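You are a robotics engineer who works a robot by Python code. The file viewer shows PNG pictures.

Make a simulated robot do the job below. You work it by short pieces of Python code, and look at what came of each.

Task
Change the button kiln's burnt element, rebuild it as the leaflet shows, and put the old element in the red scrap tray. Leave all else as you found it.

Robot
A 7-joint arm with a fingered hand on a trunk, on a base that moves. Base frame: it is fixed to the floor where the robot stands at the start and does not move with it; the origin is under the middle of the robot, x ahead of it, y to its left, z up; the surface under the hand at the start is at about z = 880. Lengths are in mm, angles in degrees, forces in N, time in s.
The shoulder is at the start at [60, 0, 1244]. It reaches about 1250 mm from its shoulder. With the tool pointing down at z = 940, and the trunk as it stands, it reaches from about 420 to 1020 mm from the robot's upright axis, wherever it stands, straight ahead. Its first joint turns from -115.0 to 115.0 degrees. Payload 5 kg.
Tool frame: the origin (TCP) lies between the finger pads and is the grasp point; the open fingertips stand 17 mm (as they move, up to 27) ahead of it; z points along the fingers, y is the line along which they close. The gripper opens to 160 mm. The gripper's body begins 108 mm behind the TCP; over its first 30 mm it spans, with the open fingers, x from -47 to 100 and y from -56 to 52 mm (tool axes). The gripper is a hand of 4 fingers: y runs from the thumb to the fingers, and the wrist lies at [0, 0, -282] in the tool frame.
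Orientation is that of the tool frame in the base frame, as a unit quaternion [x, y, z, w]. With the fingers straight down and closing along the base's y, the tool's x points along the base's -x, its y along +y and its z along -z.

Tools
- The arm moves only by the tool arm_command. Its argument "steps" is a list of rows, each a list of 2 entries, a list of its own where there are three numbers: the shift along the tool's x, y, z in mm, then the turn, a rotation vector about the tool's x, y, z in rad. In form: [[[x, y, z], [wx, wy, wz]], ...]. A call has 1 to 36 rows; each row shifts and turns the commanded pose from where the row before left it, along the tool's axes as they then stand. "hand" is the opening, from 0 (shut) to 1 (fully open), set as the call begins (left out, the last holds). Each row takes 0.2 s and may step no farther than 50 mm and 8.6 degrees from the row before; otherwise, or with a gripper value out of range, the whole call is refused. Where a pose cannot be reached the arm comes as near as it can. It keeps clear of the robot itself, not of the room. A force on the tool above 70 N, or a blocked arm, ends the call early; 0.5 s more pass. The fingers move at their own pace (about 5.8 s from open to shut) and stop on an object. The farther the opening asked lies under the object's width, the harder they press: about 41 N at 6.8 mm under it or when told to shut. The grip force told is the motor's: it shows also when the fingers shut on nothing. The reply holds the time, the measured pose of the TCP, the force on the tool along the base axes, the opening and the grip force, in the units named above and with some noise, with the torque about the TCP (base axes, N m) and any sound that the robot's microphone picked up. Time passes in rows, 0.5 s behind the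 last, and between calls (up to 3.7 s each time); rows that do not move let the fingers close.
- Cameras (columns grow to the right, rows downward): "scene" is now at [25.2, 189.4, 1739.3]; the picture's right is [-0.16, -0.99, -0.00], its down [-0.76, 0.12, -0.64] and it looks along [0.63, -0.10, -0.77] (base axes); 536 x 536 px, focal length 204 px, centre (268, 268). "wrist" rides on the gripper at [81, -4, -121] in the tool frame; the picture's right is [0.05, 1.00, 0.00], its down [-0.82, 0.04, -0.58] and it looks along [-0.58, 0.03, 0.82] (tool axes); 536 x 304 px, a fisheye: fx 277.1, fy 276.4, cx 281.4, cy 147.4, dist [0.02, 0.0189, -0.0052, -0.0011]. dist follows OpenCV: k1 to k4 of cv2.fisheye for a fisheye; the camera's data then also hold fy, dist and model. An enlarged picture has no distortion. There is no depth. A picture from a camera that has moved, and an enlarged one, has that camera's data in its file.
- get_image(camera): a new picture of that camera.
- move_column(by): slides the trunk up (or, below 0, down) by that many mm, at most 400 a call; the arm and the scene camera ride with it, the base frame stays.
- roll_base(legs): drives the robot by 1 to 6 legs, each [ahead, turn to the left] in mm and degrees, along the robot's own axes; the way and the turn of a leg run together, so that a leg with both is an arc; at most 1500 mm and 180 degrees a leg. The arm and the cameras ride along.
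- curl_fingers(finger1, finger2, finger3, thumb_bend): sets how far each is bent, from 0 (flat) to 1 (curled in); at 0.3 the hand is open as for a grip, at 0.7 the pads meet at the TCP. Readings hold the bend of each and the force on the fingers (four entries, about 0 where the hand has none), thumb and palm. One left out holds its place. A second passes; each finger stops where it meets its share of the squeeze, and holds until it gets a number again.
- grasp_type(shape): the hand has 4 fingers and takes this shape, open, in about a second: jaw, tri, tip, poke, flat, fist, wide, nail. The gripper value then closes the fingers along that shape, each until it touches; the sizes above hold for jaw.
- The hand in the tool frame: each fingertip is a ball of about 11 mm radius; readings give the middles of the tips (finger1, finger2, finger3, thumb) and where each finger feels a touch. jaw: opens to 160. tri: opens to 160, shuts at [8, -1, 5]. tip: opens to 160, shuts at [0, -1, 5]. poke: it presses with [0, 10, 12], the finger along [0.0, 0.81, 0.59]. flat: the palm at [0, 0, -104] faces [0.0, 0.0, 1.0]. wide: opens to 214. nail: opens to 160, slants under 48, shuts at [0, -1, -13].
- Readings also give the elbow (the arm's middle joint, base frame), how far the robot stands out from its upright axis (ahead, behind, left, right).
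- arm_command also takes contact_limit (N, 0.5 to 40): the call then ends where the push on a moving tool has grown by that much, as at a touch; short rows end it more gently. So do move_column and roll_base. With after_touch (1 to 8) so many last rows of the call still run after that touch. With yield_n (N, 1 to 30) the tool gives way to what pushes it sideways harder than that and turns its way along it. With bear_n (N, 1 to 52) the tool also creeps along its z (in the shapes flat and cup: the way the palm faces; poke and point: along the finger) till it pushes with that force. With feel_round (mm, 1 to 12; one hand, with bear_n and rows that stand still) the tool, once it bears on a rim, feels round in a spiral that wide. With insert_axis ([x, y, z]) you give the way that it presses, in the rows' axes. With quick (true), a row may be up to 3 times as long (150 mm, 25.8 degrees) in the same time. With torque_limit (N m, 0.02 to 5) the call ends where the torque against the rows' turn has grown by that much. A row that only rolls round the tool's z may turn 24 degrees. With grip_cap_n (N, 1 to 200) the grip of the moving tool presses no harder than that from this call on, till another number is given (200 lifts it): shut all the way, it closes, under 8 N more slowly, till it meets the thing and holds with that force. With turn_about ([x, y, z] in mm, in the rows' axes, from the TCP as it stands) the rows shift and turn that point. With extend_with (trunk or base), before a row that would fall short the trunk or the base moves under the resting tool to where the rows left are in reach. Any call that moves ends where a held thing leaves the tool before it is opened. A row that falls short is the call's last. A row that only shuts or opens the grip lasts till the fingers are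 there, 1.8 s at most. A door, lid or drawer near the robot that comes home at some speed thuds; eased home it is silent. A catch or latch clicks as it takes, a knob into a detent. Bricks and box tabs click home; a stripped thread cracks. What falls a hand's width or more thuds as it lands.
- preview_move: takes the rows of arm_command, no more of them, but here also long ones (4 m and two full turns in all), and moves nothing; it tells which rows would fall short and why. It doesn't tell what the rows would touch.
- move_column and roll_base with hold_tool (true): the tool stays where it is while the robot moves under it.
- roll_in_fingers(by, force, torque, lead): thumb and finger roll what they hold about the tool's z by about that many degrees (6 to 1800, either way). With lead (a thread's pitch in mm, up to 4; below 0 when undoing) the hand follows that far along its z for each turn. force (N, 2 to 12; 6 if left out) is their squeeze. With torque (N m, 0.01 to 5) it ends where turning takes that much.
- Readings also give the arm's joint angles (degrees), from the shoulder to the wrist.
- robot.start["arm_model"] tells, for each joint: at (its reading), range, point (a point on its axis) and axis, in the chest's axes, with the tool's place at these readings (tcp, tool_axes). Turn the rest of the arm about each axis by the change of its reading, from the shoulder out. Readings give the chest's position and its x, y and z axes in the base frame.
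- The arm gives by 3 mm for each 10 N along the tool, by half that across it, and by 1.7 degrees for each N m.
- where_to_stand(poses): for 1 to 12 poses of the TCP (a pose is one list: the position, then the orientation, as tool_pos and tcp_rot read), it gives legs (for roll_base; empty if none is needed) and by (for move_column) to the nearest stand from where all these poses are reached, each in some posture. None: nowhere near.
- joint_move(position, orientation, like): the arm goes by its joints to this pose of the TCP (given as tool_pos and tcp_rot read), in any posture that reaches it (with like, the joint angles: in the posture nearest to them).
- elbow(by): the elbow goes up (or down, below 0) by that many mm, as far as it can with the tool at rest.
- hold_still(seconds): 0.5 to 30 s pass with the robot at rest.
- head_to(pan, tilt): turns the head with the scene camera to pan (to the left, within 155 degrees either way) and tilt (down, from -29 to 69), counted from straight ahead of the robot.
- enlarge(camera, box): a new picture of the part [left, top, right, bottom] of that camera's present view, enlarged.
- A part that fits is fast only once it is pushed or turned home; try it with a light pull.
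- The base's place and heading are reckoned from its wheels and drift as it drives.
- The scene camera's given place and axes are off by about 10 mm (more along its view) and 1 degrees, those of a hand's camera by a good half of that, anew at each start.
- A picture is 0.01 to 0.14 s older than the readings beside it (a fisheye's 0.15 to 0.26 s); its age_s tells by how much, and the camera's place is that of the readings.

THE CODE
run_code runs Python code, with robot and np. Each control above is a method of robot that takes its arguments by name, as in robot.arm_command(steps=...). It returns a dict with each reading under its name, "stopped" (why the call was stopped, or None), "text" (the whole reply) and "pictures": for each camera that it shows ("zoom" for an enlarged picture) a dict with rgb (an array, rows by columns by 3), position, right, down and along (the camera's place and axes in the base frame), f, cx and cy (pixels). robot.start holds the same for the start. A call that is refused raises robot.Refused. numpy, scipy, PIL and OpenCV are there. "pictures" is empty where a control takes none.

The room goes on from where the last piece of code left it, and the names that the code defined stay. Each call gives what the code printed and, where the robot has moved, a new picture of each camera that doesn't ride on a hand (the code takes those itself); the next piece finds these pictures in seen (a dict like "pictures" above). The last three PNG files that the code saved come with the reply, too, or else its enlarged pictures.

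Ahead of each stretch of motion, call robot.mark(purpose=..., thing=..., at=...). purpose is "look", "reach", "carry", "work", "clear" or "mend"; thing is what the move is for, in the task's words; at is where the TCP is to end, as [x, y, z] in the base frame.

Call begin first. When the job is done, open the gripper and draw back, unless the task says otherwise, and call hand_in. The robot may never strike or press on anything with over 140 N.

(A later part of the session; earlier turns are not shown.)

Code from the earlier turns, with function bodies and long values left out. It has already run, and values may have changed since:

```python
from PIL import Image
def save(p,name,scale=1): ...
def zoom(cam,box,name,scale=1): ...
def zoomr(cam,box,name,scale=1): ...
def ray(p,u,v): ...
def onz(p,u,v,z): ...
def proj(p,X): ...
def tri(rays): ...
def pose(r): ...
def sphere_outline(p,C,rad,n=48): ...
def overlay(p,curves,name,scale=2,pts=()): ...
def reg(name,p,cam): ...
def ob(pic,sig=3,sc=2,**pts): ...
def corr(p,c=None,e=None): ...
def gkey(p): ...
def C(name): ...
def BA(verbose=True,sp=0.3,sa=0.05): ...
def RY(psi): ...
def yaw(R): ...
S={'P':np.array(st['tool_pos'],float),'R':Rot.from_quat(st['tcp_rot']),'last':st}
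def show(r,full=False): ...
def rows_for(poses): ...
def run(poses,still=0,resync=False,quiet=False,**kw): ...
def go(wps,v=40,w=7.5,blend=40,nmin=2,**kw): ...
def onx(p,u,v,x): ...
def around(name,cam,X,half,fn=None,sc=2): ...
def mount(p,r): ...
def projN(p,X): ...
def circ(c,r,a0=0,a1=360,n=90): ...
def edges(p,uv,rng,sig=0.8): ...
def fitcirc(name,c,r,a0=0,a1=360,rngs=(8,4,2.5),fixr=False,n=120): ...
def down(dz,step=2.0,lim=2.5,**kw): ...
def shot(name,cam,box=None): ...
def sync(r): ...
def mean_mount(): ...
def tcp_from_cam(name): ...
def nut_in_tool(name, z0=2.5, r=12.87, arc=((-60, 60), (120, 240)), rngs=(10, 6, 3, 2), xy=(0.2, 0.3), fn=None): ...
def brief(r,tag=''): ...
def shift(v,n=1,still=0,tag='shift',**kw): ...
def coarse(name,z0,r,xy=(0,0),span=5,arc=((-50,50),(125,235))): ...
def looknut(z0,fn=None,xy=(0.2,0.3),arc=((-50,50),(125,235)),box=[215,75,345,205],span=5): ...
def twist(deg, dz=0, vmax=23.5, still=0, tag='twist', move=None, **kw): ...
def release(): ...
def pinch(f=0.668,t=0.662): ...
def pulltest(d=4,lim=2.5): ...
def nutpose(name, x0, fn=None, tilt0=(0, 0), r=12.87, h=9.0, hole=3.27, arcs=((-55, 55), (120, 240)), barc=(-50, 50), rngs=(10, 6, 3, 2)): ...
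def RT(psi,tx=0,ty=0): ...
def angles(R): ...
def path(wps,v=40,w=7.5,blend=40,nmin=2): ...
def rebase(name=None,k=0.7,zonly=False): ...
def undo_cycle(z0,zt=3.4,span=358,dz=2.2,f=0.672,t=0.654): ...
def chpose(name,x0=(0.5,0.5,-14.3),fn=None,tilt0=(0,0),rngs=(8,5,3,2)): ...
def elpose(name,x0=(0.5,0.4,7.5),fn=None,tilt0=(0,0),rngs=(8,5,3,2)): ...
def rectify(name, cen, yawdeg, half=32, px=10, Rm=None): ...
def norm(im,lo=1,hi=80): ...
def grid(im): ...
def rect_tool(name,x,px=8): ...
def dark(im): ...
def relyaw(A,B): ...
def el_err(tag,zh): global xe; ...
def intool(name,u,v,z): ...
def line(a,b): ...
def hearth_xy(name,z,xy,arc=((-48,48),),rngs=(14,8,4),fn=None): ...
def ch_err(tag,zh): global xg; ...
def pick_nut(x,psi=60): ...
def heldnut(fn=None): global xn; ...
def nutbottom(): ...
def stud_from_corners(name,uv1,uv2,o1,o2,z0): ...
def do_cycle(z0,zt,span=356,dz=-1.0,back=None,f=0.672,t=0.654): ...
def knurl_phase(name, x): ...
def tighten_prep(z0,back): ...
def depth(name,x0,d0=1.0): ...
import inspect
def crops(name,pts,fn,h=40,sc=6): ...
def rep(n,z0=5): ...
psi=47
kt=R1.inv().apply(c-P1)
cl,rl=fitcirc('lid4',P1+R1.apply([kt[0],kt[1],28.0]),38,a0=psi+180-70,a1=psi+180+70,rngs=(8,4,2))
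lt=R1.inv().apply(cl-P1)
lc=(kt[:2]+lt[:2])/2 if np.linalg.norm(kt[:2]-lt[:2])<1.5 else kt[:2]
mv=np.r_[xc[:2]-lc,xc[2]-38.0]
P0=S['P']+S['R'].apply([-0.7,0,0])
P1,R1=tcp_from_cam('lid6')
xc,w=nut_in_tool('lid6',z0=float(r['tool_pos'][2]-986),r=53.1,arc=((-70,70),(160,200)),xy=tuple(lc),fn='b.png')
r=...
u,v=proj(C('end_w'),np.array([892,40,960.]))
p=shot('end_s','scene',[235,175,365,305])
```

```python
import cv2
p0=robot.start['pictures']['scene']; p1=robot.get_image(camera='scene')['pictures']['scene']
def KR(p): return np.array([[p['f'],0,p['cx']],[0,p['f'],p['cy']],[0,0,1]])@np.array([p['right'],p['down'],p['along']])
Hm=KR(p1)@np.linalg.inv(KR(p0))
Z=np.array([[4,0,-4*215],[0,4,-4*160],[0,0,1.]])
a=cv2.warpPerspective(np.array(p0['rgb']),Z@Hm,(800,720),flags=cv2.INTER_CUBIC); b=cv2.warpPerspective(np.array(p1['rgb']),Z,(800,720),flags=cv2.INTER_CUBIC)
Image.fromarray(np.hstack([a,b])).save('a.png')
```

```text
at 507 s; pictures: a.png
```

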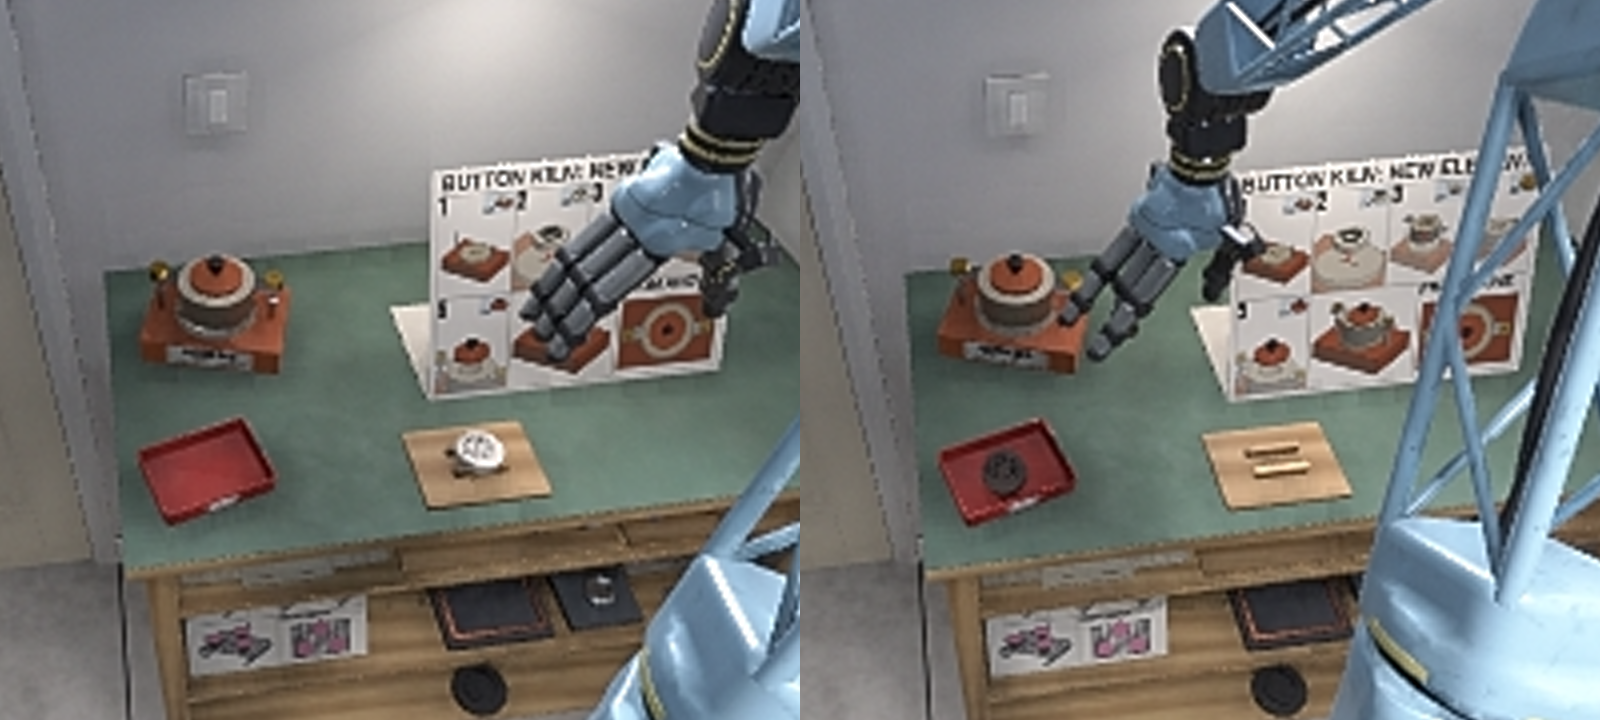

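Request:
hand_in()

```text
Handed in.
```

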